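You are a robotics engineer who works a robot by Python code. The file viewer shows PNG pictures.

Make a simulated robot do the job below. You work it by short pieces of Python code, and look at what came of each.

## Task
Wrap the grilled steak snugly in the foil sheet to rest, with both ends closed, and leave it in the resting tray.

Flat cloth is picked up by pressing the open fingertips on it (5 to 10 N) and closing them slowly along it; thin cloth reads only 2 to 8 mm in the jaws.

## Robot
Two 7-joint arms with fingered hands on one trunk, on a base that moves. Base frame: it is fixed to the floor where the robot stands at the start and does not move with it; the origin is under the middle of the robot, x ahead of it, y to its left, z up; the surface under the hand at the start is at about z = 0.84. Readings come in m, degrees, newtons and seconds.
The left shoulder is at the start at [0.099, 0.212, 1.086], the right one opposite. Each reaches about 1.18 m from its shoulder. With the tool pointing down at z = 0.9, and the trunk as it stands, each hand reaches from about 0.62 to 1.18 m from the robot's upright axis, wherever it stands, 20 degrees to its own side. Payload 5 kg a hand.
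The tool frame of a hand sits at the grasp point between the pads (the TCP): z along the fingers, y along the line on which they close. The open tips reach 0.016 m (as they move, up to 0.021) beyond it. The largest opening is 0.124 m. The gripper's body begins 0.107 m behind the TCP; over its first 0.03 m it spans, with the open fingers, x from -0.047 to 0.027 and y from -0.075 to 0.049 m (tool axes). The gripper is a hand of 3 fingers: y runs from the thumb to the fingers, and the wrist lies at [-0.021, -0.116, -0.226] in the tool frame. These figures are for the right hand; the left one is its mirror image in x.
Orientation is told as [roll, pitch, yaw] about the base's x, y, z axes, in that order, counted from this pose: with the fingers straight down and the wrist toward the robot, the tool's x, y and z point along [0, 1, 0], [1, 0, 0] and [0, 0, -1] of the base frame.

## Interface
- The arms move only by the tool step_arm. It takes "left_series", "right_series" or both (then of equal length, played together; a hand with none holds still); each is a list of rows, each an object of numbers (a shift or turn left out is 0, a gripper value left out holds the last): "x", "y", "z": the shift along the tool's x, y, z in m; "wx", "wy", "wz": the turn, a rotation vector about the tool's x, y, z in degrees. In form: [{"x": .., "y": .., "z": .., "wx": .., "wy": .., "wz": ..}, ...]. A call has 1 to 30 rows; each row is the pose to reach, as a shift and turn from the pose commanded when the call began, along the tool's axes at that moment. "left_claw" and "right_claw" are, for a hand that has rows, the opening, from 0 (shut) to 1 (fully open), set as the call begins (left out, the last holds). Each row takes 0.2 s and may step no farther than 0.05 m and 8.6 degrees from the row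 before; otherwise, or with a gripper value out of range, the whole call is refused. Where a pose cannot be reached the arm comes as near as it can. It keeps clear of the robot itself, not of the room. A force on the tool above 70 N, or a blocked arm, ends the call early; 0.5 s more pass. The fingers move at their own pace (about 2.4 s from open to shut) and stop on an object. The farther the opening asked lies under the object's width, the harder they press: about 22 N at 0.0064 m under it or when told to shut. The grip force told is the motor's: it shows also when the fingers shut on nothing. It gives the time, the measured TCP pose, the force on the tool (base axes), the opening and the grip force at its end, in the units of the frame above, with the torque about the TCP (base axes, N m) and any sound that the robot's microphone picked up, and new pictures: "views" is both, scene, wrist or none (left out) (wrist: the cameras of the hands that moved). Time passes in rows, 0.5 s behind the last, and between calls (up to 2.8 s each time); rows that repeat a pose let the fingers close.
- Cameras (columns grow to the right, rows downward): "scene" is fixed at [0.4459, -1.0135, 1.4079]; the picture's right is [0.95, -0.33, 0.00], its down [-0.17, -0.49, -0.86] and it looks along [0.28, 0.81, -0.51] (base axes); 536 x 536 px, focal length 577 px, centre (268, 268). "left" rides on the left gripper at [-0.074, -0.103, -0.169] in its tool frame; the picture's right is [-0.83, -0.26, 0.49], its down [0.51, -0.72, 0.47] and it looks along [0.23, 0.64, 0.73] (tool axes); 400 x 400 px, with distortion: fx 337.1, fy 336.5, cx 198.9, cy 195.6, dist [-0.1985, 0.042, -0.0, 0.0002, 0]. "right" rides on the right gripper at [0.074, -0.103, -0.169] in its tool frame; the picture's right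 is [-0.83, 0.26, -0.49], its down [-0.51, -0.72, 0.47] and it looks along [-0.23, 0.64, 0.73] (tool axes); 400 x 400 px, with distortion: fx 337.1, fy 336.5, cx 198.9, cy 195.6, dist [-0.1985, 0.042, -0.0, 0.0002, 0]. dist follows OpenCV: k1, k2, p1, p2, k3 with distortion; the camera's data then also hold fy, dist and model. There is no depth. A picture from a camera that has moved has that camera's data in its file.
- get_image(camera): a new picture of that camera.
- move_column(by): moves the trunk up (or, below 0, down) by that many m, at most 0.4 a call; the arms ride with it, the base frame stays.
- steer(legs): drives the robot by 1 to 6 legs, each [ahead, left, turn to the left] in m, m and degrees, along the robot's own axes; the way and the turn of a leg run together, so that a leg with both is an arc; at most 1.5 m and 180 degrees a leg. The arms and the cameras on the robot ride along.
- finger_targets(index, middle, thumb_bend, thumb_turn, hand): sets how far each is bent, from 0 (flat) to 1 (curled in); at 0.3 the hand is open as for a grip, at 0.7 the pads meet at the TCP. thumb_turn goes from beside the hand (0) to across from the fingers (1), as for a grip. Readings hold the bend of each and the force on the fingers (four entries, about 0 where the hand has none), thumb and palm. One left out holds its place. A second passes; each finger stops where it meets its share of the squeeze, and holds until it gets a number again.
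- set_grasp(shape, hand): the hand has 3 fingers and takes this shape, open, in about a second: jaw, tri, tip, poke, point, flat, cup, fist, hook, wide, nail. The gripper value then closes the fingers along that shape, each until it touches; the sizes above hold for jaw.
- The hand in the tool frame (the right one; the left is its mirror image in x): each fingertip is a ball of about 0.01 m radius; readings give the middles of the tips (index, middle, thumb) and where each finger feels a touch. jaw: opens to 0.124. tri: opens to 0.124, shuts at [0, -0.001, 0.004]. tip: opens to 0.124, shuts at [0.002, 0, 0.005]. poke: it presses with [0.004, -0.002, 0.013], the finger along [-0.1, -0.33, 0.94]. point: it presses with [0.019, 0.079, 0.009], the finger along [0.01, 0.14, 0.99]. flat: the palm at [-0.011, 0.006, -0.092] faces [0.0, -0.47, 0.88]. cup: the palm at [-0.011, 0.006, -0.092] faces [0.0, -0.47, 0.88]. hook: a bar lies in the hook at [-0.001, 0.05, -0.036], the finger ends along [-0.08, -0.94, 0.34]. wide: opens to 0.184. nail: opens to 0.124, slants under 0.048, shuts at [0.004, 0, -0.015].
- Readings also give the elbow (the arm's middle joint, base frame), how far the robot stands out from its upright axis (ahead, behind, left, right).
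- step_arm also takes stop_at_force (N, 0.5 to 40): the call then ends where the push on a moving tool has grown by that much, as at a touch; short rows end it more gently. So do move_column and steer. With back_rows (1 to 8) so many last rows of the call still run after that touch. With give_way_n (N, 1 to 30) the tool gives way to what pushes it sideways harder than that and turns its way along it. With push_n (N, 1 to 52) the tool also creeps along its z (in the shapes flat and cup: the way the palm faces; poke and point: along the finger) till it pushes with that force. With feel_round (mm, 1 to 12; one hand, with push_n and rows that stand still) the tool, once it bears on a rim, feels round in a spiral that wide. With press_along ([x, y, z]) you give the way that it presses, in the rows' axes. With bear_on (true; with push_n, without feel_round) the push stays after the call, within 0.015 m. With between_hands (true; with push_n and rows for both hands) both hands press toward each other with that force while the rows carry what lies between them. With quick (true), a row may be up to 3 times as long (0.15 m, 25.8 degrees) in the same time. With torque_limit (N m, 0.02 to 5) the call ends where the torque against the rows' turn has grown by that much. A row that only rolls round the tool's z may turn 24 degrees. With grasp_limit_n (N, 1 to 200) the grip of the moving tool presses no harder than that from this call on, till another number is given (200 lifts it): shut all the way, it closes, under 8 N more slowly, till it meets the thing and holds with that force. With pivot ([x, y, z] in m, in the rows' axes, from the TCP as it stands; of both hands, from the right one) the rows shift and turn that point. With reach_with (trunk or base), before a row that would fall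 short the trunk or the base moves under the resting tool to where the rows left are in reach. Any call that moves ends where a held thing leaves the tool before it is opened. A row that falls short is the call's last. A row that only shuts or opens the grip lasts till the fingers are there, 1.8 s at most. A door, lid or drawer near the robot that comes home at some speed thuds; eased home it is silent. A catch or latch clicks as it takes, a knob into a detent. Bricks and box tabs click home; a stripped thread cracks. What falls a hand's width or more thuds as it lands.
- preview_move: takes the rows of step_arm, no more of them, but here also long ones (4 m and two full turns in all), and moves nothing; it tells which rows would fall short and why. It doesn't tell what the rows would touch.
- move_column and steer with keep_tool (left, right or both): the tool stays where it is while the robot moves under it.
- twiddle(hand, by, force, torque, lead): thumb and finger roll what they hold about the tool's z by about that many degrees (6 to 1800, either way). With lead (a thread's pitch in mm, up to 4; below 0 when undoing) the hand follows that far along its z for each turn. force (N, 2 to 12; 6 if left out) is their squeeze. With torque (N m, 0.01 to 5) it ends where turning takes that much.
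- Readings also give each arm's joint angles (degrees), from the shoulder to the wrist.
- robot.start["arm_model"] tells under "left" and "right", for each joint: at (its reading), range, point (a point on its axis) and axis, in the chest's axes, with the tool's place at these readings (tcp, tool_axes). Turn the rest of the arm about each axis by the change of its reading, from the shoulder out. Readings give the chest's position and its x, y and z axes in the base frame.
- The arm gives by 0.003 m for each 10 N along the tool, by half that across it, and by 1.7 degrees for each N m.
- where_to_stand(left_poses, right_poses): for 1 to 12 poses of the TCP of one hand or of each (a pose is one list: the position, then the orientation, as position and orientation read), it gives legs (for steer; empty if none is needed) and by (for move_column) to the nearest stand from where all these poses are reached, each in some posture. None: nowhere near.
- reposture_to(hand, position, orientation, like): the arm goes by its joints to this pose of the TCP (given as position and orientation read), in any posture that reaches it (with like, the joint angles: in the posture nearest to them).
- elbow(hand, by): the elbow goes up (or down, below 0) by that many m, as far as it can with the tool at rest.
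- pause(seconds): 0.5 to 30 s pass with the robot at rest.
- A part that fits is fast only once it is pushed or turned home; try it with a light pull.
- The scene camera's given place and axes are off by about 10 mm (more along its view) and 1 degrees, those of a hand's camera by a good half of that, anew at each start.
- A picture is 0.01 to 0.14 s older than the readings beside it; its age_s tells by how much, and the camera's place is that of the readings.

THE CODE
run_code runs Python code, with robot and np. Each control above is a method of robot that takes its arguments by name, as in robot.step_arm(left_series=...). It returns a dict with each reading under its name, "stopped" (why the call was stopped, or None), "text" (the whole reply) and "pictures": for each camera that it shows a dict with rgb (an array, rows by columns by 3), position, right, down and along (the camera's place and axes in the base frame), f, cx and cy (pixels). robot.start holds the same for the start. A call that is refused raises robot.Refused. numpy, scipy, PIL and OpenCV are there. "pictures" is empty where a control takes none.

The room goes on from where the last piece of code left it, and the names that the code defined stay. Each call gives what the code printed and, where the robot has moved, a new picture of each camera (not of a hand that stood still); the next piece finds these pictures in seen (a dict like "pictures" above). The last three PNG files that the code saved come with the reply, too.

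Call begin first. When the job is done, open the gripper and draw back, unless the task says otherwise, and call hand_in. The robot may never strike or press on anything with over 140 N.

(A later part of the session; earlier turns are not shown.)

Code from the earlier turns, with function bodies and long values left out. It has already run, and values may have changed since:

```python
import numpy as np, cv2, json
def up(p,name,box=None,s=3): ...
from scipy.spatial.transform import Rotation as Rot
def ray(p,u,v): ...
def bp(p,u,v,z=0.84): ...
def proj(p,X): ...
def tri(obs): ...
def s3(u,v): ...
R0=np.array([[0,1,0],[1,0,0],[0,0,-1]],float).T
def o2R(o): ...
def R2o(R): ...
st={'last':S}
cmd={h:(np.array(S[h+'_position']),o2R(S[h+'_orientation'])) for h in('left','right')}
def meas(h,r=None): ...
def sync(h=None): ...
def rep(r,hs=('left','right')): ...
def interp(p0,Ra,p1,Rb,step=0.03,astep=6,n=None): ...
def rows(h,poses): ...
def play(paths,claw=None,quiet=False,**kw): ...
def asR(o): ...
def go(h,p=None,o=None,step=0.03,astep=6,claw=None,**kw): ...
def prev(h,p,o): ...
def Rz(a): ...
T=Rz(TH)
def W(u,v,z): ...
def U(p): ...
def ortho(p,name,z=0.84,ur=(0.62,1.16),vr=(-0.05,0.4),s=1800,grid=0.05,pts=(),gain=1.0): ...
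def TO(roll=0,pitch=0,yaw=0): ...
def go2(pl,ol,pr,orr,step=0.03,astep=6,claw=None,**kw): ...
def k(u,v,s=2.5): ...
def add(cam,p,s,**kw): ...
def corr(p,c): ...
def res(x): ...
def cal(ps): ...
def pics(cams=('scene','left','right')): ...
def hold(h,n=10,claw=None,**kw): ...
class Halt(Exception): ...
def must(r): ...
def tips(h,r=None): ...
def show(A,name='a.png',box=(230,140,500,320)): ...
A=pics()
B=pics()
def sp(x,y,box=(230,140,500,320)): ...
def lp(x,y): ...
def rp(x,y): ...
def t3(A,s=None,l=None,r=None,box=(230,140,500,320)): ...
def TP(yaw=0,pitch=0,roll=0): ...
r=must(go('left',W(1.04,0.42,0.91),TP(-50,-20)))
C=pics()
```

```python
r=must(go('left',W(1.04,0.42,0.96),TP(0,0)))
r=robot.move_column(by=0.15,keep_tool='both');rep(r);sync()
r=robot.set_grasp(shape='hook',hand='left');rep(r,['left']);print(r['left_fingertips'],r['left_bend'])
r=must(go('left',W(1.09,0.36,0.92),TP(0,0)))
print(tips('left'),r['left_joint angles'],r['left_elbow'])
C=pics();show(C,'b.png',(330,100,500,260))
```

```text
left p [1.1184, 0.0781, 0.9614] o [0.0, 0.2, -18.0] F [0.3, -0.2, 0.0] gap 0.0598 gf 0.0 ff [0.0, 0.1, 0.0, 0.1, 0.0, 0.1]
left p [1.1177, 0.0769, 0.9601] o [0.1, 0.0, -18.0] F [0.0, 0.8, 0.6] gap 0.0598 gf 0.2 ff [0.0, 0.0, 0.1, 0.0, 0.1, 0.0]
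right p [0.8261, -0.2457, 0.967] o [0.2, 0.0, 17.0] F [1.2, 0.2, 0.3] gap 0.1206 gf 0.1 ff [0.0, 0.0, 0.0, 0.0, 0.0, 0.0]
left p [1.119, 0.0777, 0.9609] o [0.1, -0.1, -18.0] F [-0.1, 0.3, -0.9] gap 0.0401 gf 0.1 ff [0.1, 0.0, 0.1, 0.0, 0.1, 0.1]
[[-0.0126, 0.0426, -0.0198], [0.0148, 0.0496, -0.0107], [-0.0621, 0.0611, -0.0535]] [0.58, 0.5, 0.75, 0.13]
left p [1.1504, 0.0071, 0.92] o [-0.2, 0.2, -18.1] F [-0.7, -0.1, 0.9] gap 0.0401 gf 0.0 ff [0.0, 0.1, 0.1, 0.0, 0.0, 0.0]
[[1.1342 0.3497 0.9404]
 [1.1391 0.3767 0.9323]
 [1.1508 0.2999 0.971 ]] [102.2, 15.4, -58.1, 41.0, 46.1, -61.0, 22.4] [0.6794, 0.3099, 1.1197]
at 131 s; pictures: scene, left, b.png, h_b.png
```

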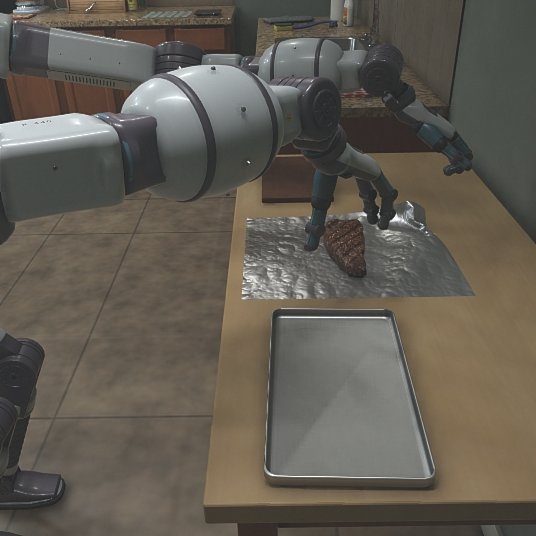

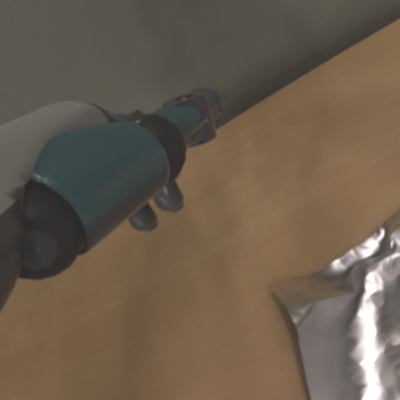

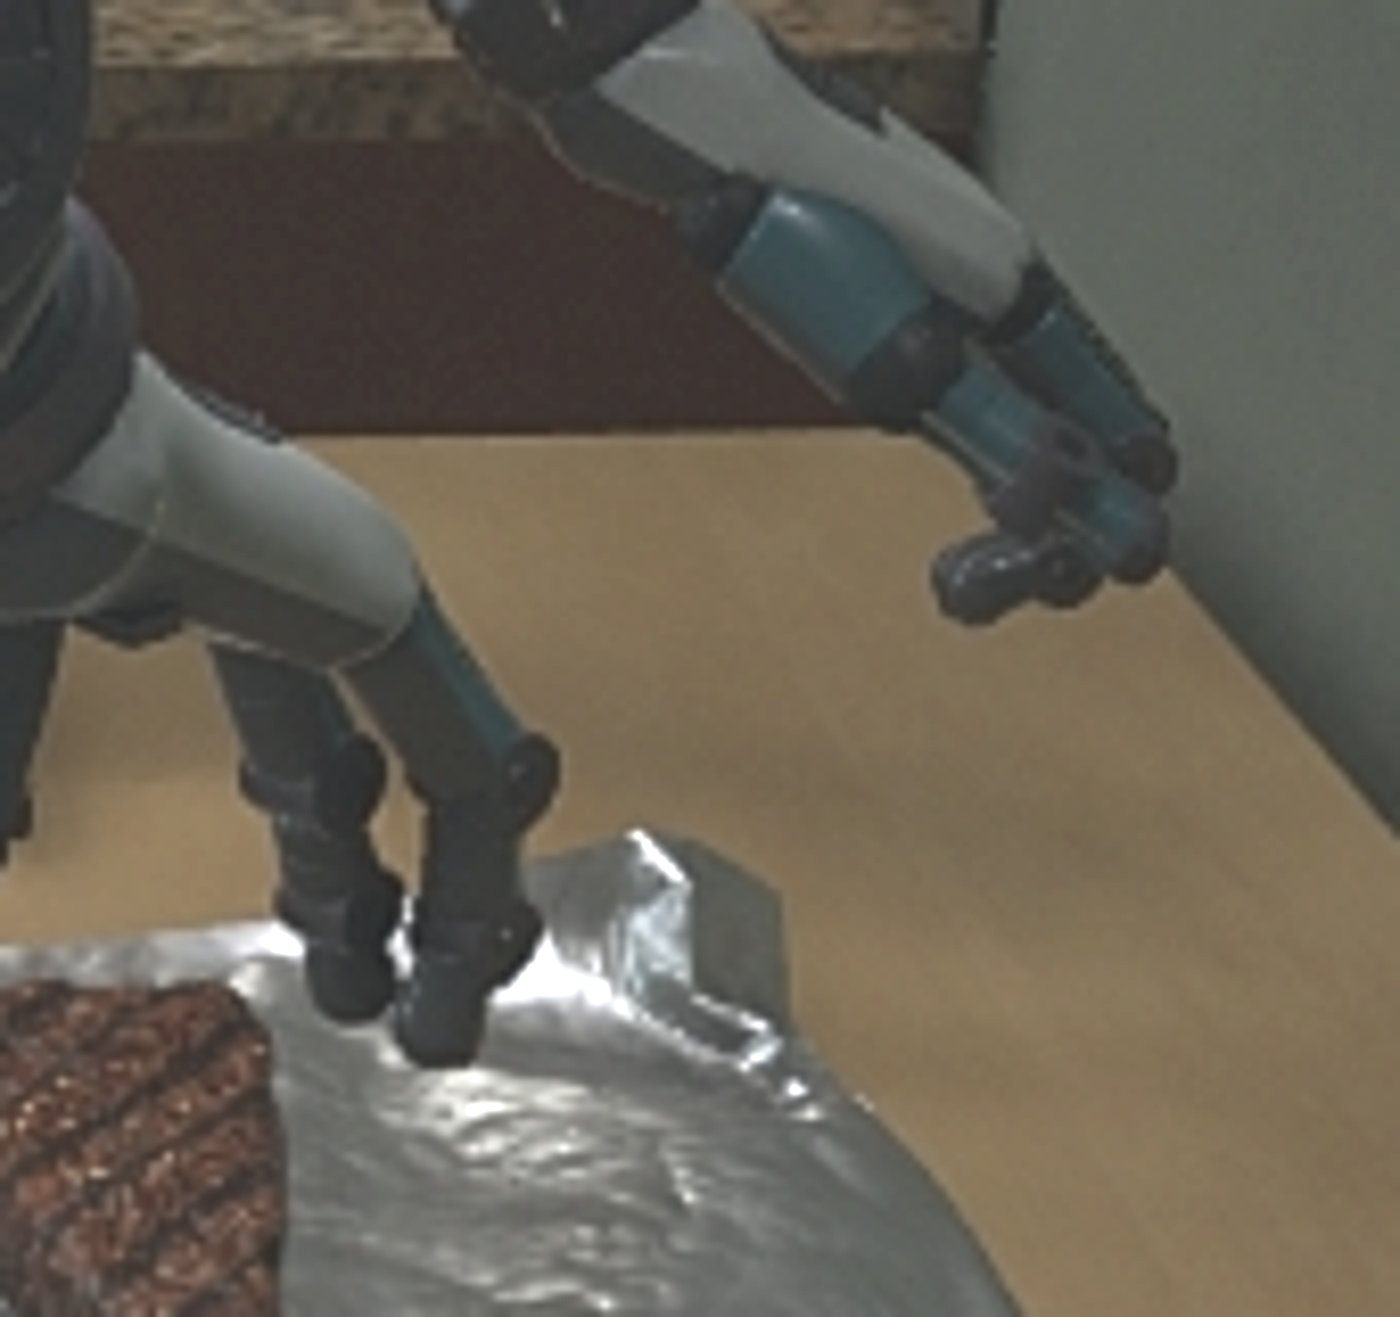

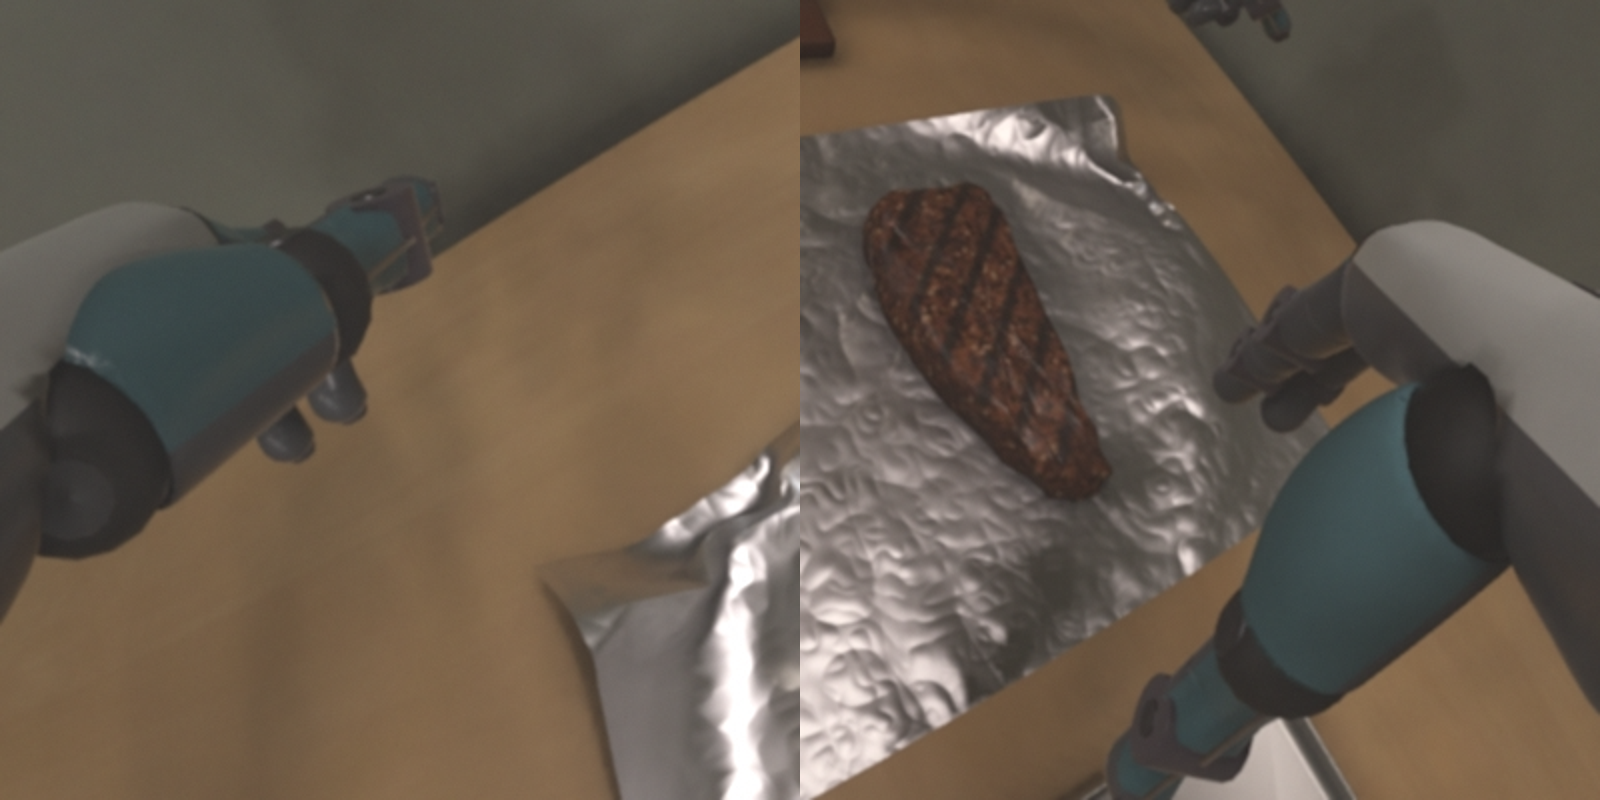

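```python
r=robot.finger_targets(index=0.5,hand='left');st['last']=r;print(r['left_fingertips'],r['left_bend'])
def tipoff(h,which=(0,1)): return np.mean([st['last'][h+'_fingertips'][i] for i in which],0)
def at(h,uvz,Rm,which=(0,1)): return W(*uvz)-Rm@tipoff(h,which)
Rm=TP(65,-12)
print(prev('left',at('left',(1.05,0.365,0.88),Rm),Rm))
r=must(go('left',at('left',(1.055,0.37,0.90),Rm),Rm))
print(tips('left'),r['left_joint angles'],r['left_elbow'])
C=pics();show(C,'b.png',(330,120,500,260))
```

```text
[[-0.0091, 0.0248, -0.0102], [0.0145, 0.0471, -0.0125], [-0.0624, 0.0588, -0.051]] [0.7, 0.52, 0.77, 0.13]
every row is in reach
left fingertips at the last pose, as now bent (base frame): [[1.113, 0.008, 0.878], [1.11, 0.04, 0.884], [1.169, -0.01, 0.925]]
left p [1.0972, 0.0012, 0.8825] o [0.0, -11.7, 46.8] F [0.5, 0.6, 0.1] gap 0.065 gf 0.1 ff [0.0, 0.0, 0.0, 0.1, 0.1, 0.1]
[[1.0678 0.374  0.8857]
 [1.0486 0.3858 0.9043]
 [1.1197 0.3564 0.9444]] [101.3, 2.6, -66.4, 35.3, 13.5, -92.4, 93.7] [0.652, 0.2039, 1.1034]
at 135 s; pictures: scene, left, b.png, h_b.png
```

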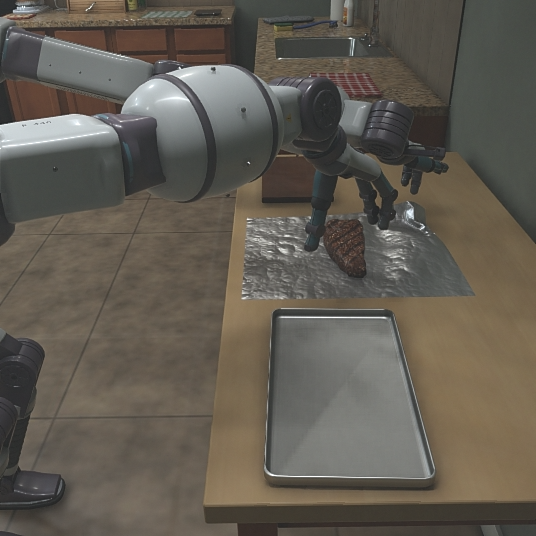

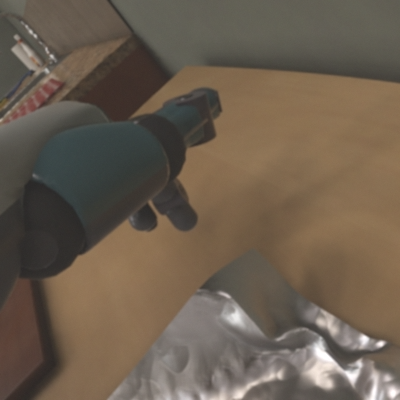

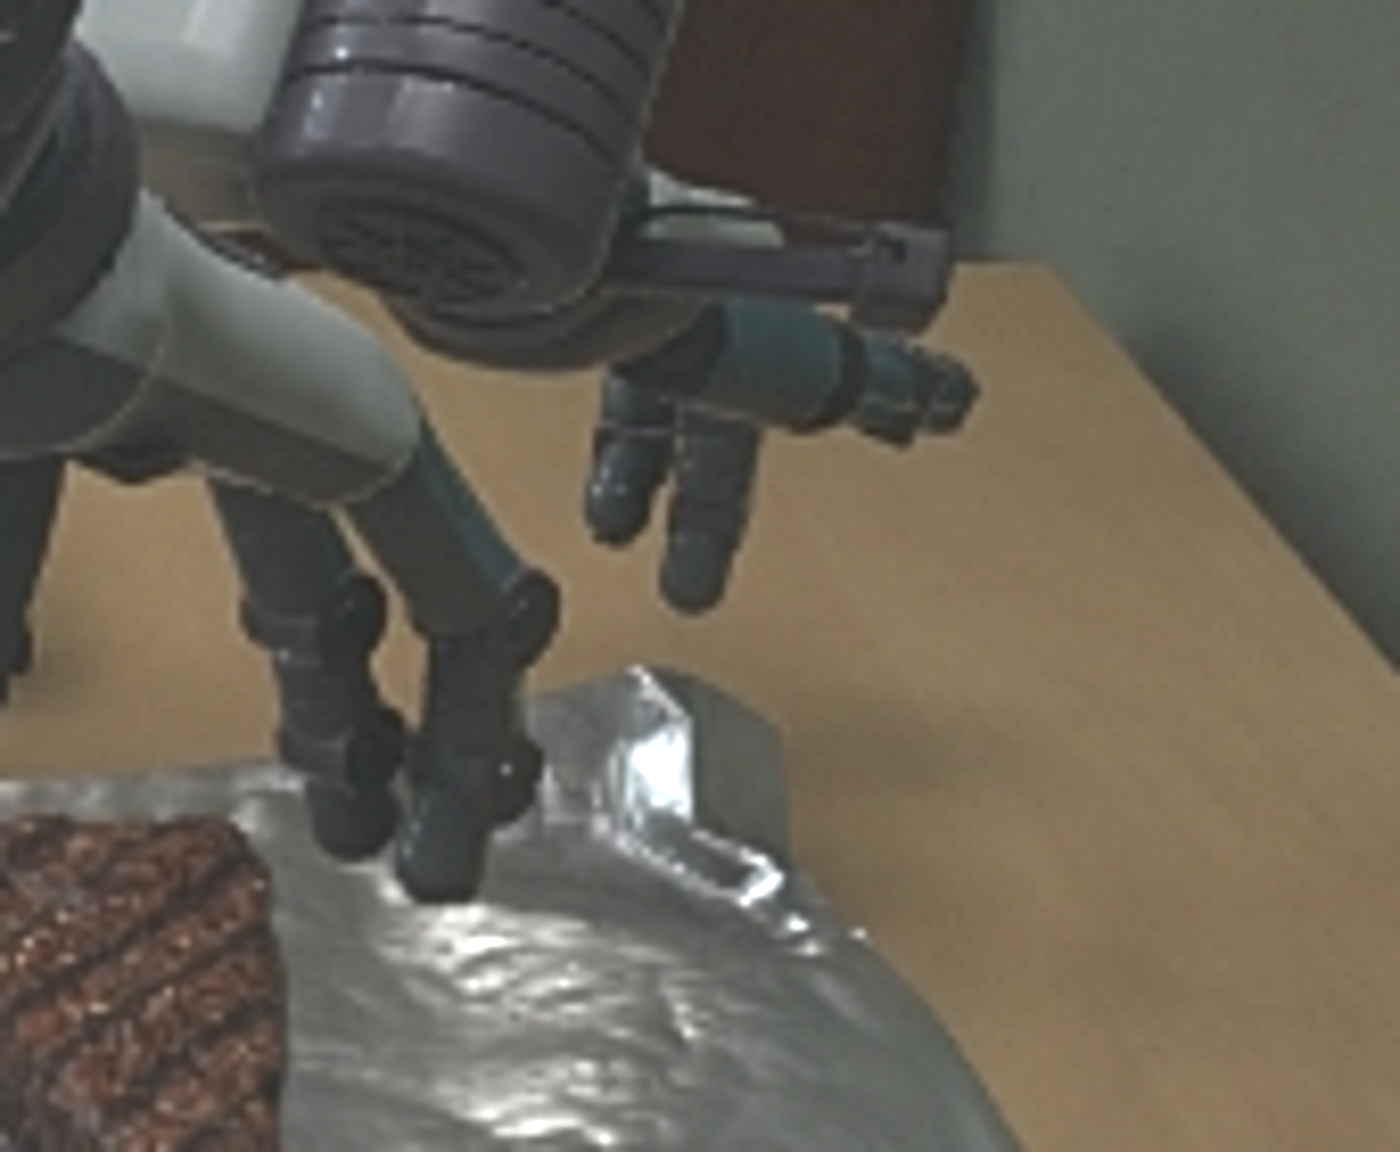

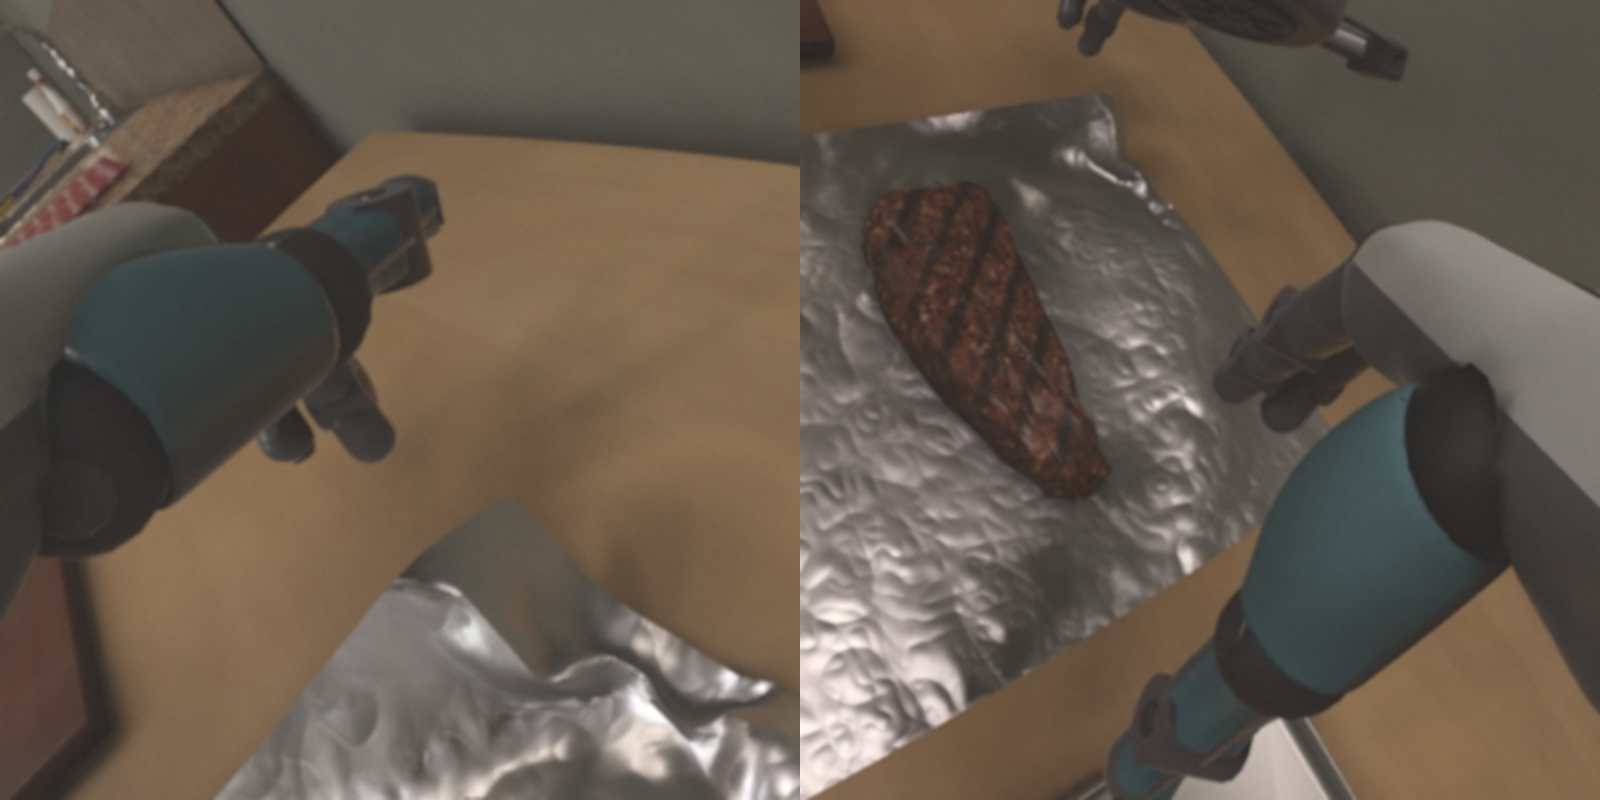

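```python
r=must(go('left',cmd['left'][0]+[0,0,0.02]))
r=robot.finger_targets(index=0.5,middle=0.5,hand='left');st['last']=r
r=robot.steer(legs=[[0.08,0,0]],keep_tool='both');rep(r);sync()
print(r['left_fingertips'],r['left_bend'],r['left_joint angles'],r['left_elbow'],r['right_elbow'])
Rm=TP(65,5)
r=must(go('left',at('left',(1.05,0.36,0.865),Rm),Rm))
print(tips('left'),r['left_joint angles'],r['left_elbow'])
C=pics();show(C,'b.png',(330,120,500,260))
```

```text
left p [1.0972, -0.0006, 0.9017] o [0.2, -11.6, 46.8] F [-0.4, 0.0, -0.3] gap 0.065 gf 0.1 ff [0.0, 0.0, 0.1, 0.0, 0.0, 0.1]
left p [1.0998, -0.0026, 0.9018] o [0.2, -11.6, 46.7] F [0.2, 0.1, -0.1] gap 0.065 gf 0.0 ff [0.1, 0.0, 0.0, 0.0, 0.0, 0.1]
right p [0.8294, -0.2467, 0.9689] o [0.1, 0.0, 16.9] F [0.1, 0.9, -0.8] gap 0.1206 gf 0.1 ff [0.0, 0.1, 0.0, 0.0, 0.1, 0.1]
[[-0.0079, 0.0409, 0.0052], [0.0149, 0.0405, 0.0056], [-0.0624, 0.0588, -0.051]] [0.5, 0.5, 0.35, 0.24] [95.8, 13.5, -65.5, 63.5, 13.8, -108.0, 97.5] [0.7381, 0.2691, 1.0674] [0.3367, -0.5195, 1.2145]
left p [1.0854, -0.0126, 0.8744] o [-0.2, 5.0, 47.0] F [0.4, -0.2, 0.3] gap 0.065 gf 0.0 ff [0.1, 0.0, 0.0, 0.0, 0.0, 0.0]
[[1.0604 0.3566 0.8657]
 [1.0395 0.3658 0.8652]
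 [1.1192 0.3543 0.9203]] [92.9, 13.8, -56.4, 62.2, 23.0, -105.2, 95.4] [0.7328, 0.2761, 1.0505]
at 141 s; pictures: scene, left, b.png, h_b.png
```

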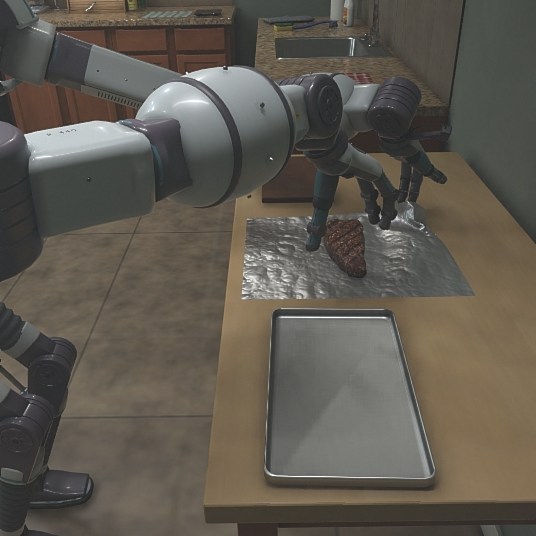

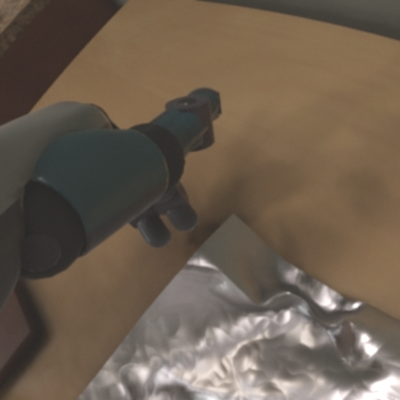

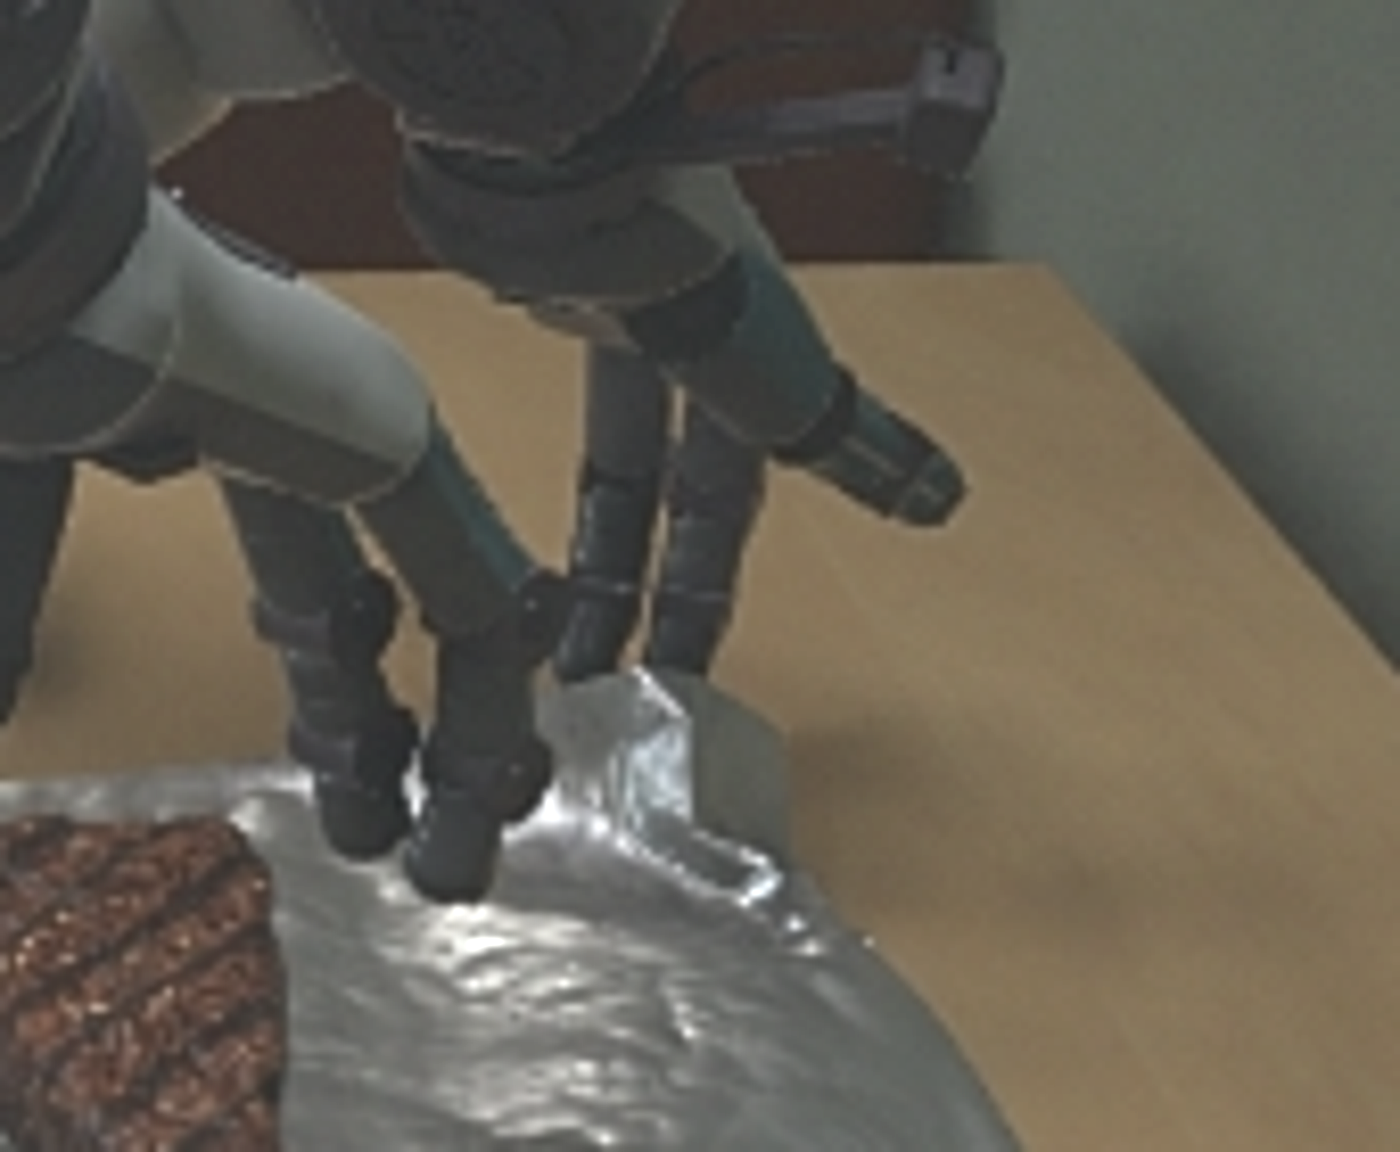

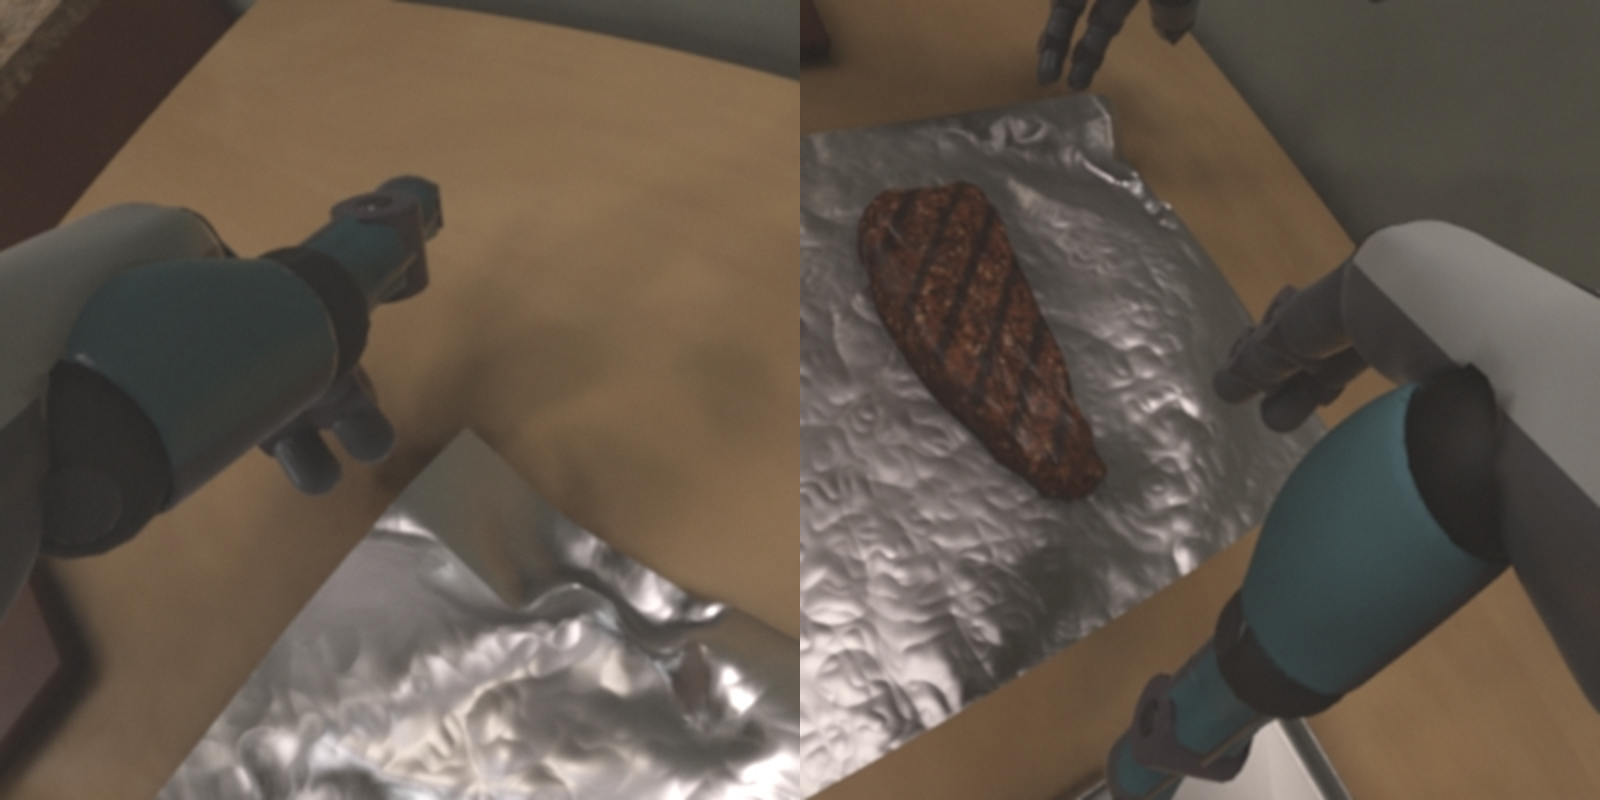

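```python
def path(h,wps,which=(0,1),step=0.008,astep=4):
    "waypoints of the fingertip point: (uvz,R)"
    off=tipoff(h,which);p,Ra=cmd[h];q=p+Ra@off;out=[]
    for uvz,Rb in wps:
        Rb=Ra if Rb is None else Rb
        q1=W(*uvz)
        out+=[(a-b@off,b) for a,b in interp(q,Ra,q1,Rb,step,astep)];q,Ra=q1,Rb
    return out
r=play({'left':path('left',[((1.05,0.35,0.857),None),((1.045,0.303,0.857),None),((1.043,0.292,0.885),None)],step=0.006)},stop_at_force=6)
print(tips('left'))
C=pics();show(C,'b.png',(300,140,500,310))
```

```text
left p [1.0565, -0.0758, 0.8936] o [-0.4, 4.7, 47.1] F [-0.5, 0.4, 0.4] gap 0.065 gf 0.1 ff [0.1, 0.0, 0.0, 0.0, 0.1, 0.1]
[[1.0524 0.2876 0.8851]
 [1.0315 0.2968 0.8846]
 [1.1109 0.2852 0.94  ]]
at 145 s; pictures: scene, left, b.png, h_b.png
```

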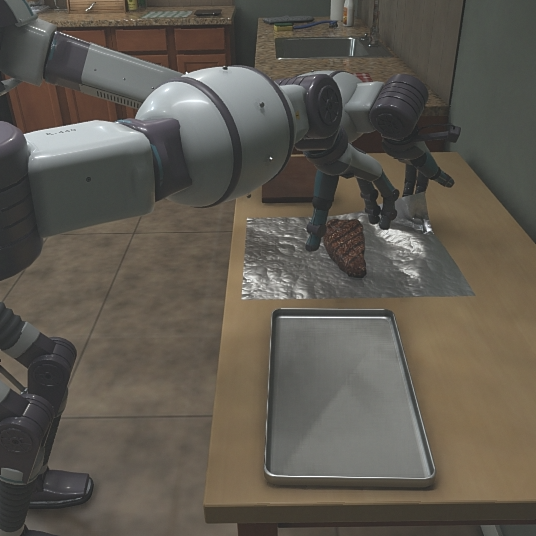

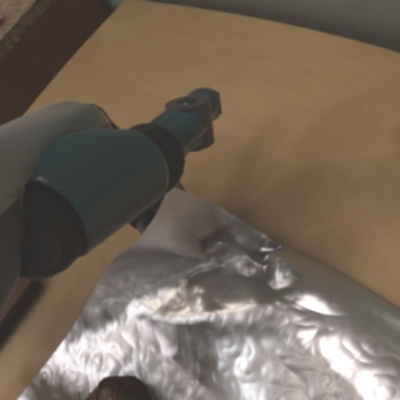

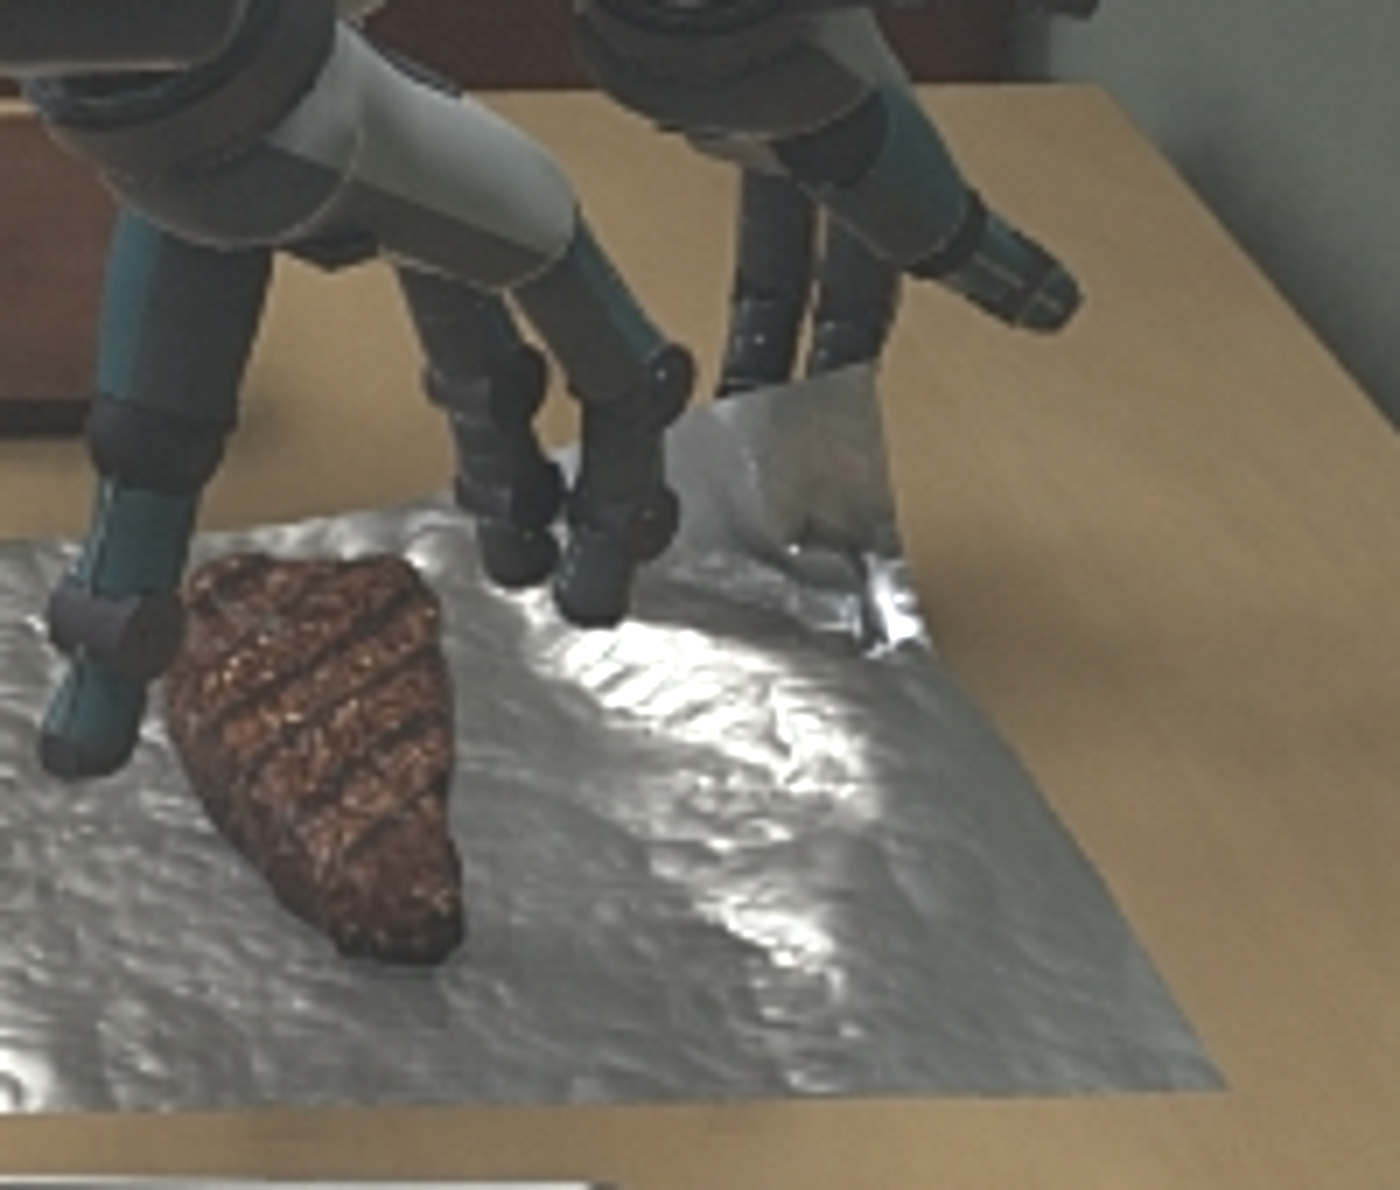

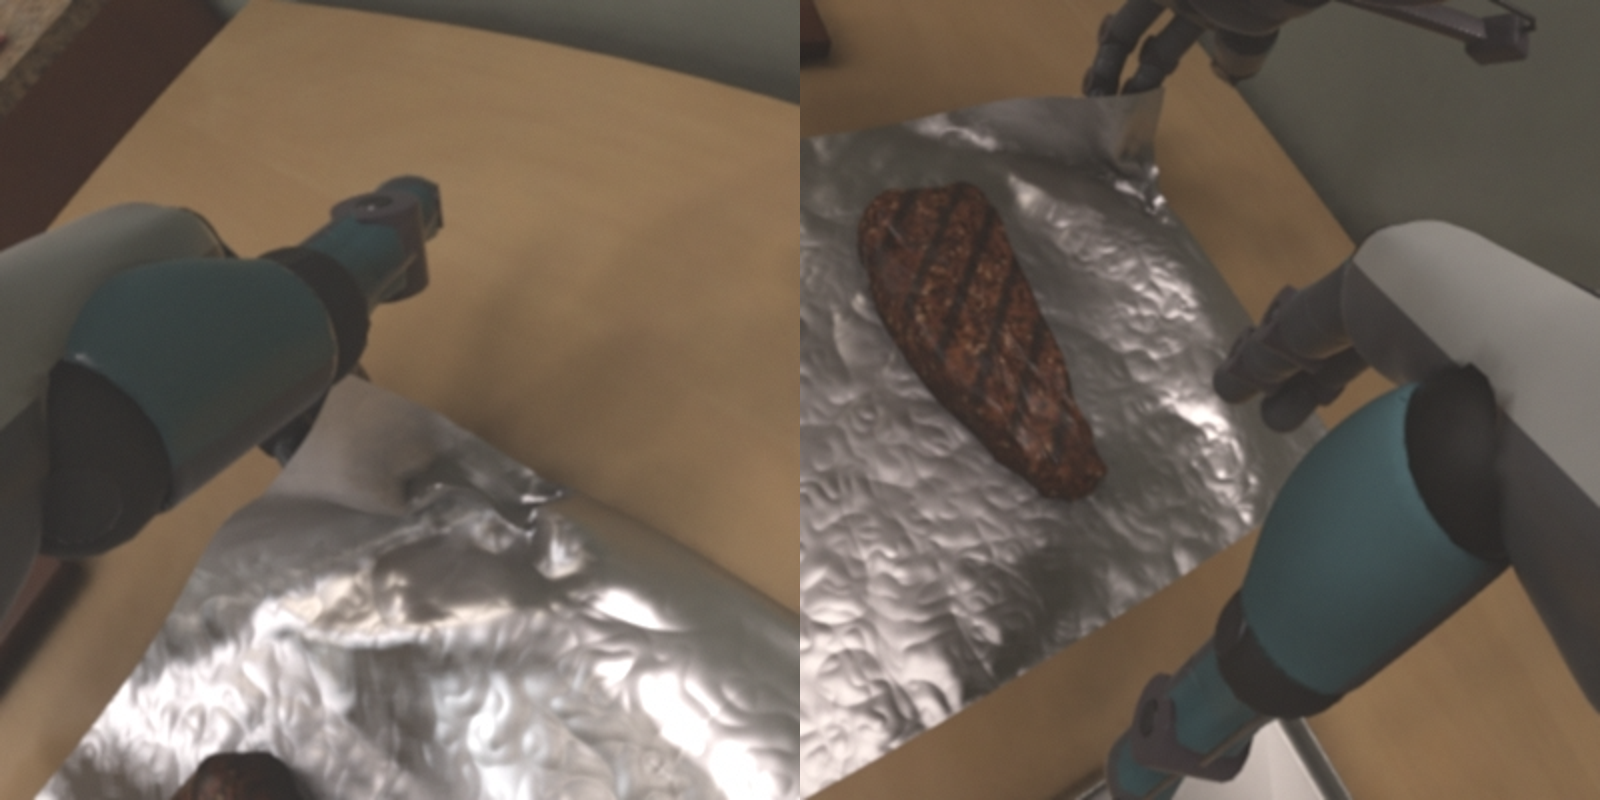

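```python
Rm=TP(15,5)
r=play({'left':path('left',[((1.05,0.305,0.858),None),((1.065,0.30,0.857),Rm),((1.055,0.28,0.857),None),((1.045,0.27,0.885),None)],step=0.006)})
print(tips('left'))
C=pics();show(C,'b.png',(300,140,500,310))
```

```text
left p [1.0367, -0.0667, 0.8946] o [0.0, 4.9, -3.1] F [-0.7, 0.0, 0.4] gap 0.065 gf 0.1 ff [0.0, 0.0, 0.0, 0.0, 0.0, 0.1]
[[1.0476 0.2597 0.8859]
 [1.0413 0.2816 0.8856]
 [1.0834 0.2128 0.9404]]
at 151 s; pictures: scene, left, b.png, h_b.png
```

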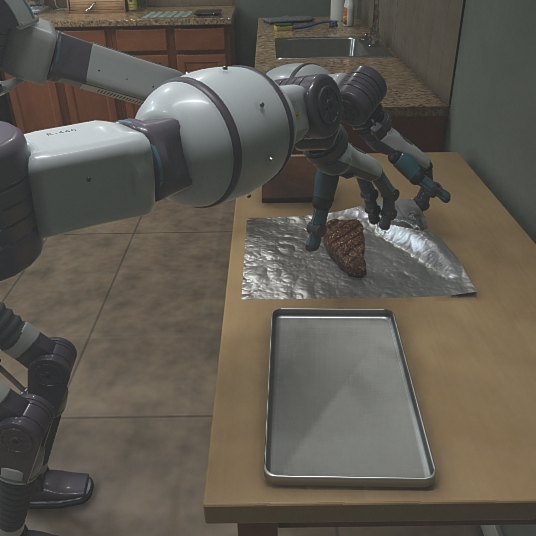

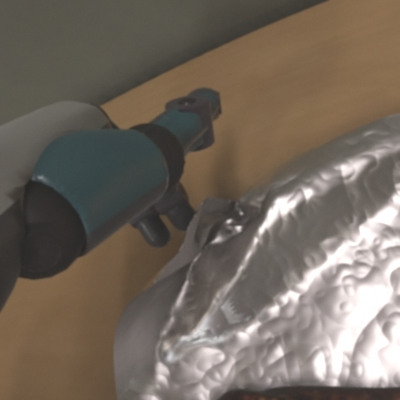

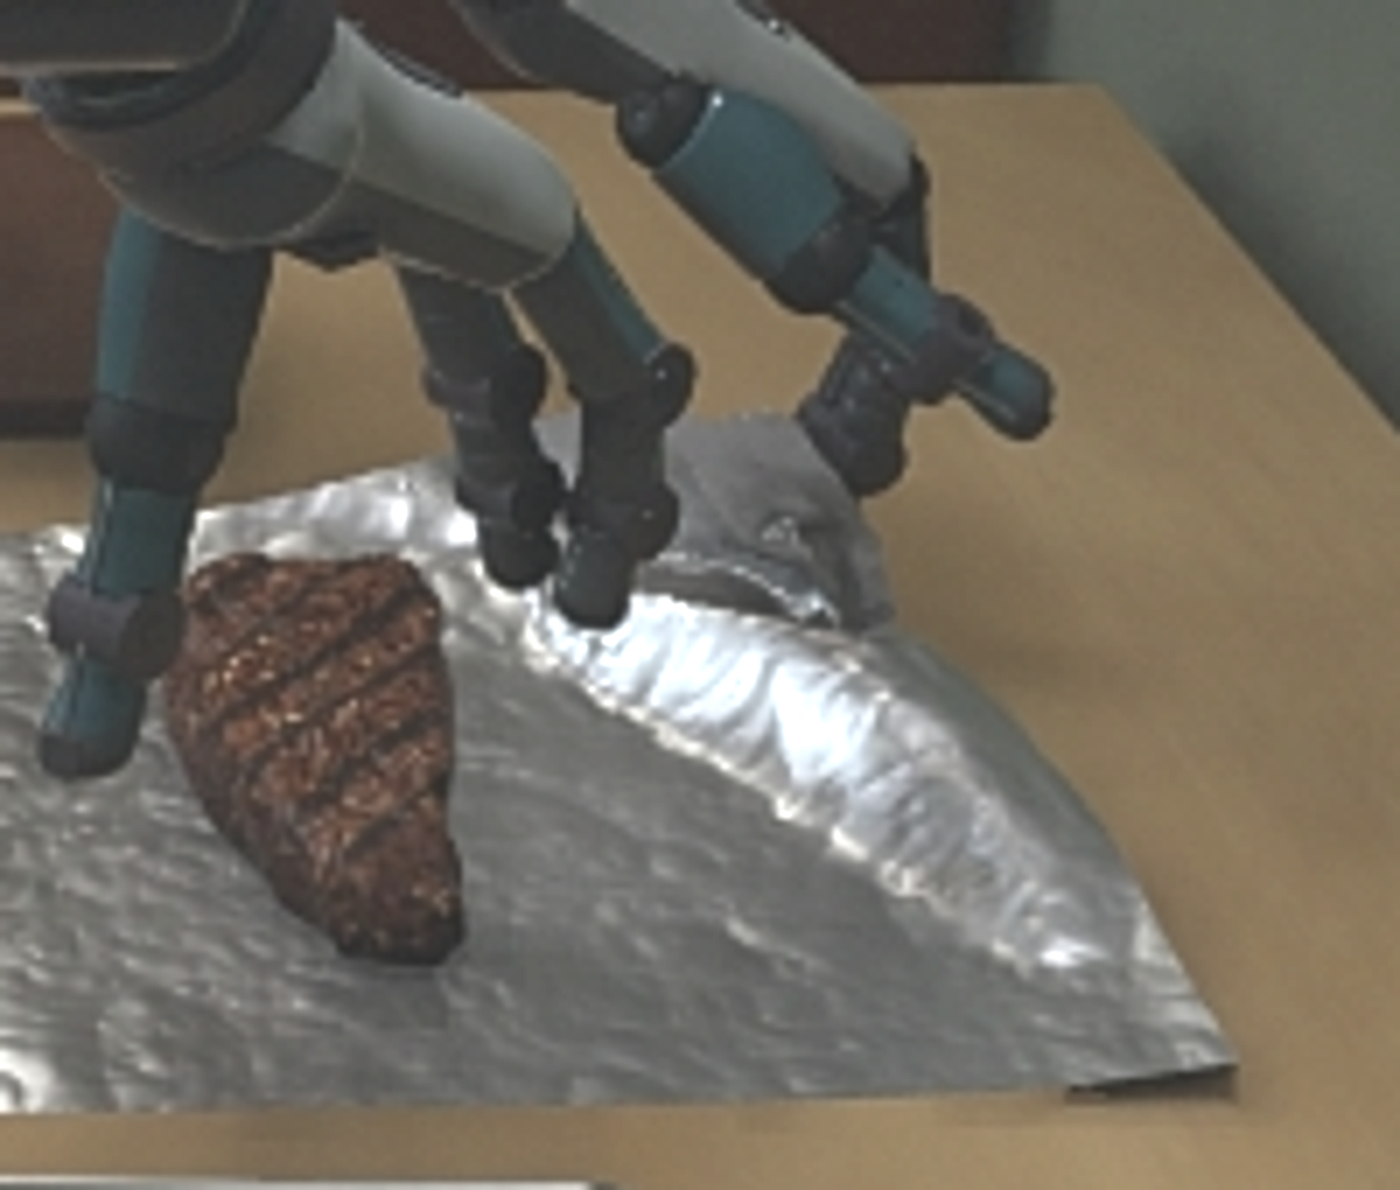

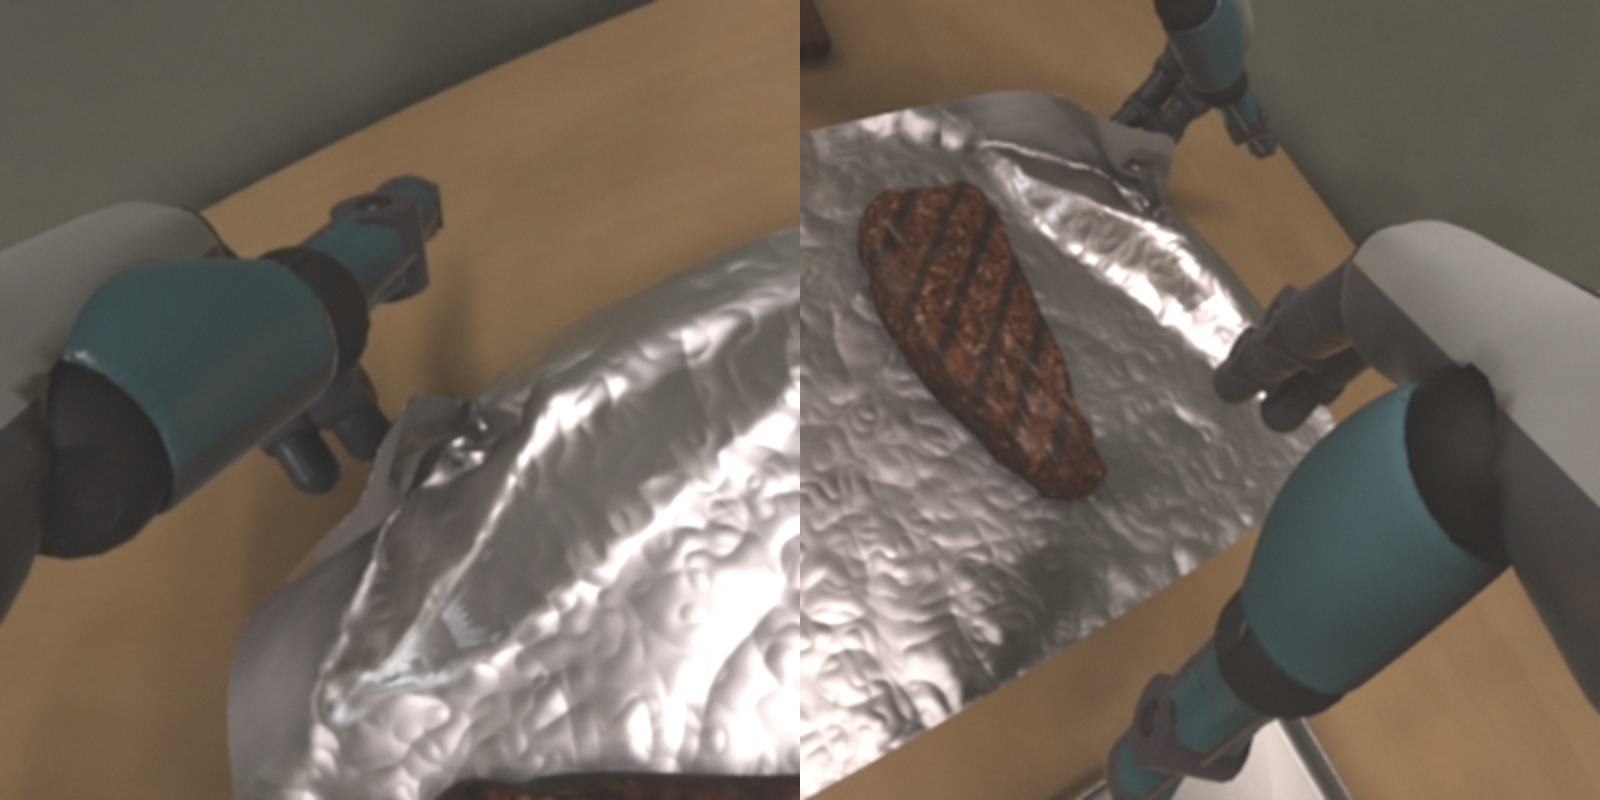

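```python
bx=(300,140,500,310)
t3(C,s=(880,540),l=(410,395),r=(1175,140),box=bx)
r=play({'left':path('left',[((1.075,0.31,0.885),None),((1.08,0.36,0.93),None)],step=0.01)})
r=robot.set_grasp(shape='jaw',hand='left');st['last']=r
r=must(go('left',W(1.06,0.38,0.94),TP(-50,-10),claw=0.4))
D=pics();show(D,'b.png',bx)
```

```text
[1.0594 0.2446 0.8923] [array([ 0.3, -4.1]), array([-7.8, -3.1]), array([-2.3,  9.8])]
left p [1.0582, -0.0533, 0.8944] o [0.0, 4.8, -3.1] F [-0.7, 0.4, -0.1] gap 0.065 gf 0.0 ff [0.1, 0.0, 0.0, 0.0, 0.1, 0.1]
STOPPED stopped in row 5 (left hand): the held thing left the tool; the commanded pose is now the measured one
left p [1.1248, 0.0342, 0.9413] o [0.1, -10.2, -68.4] F [-0.9, 0.2, 0.7] gap 0.049 gf 0.1 ff [0.0, 0.0, 0.0, 0.1, 0.0, 0.0]
at 156 s; pictures: scene, left, b.png, h_b.png
```

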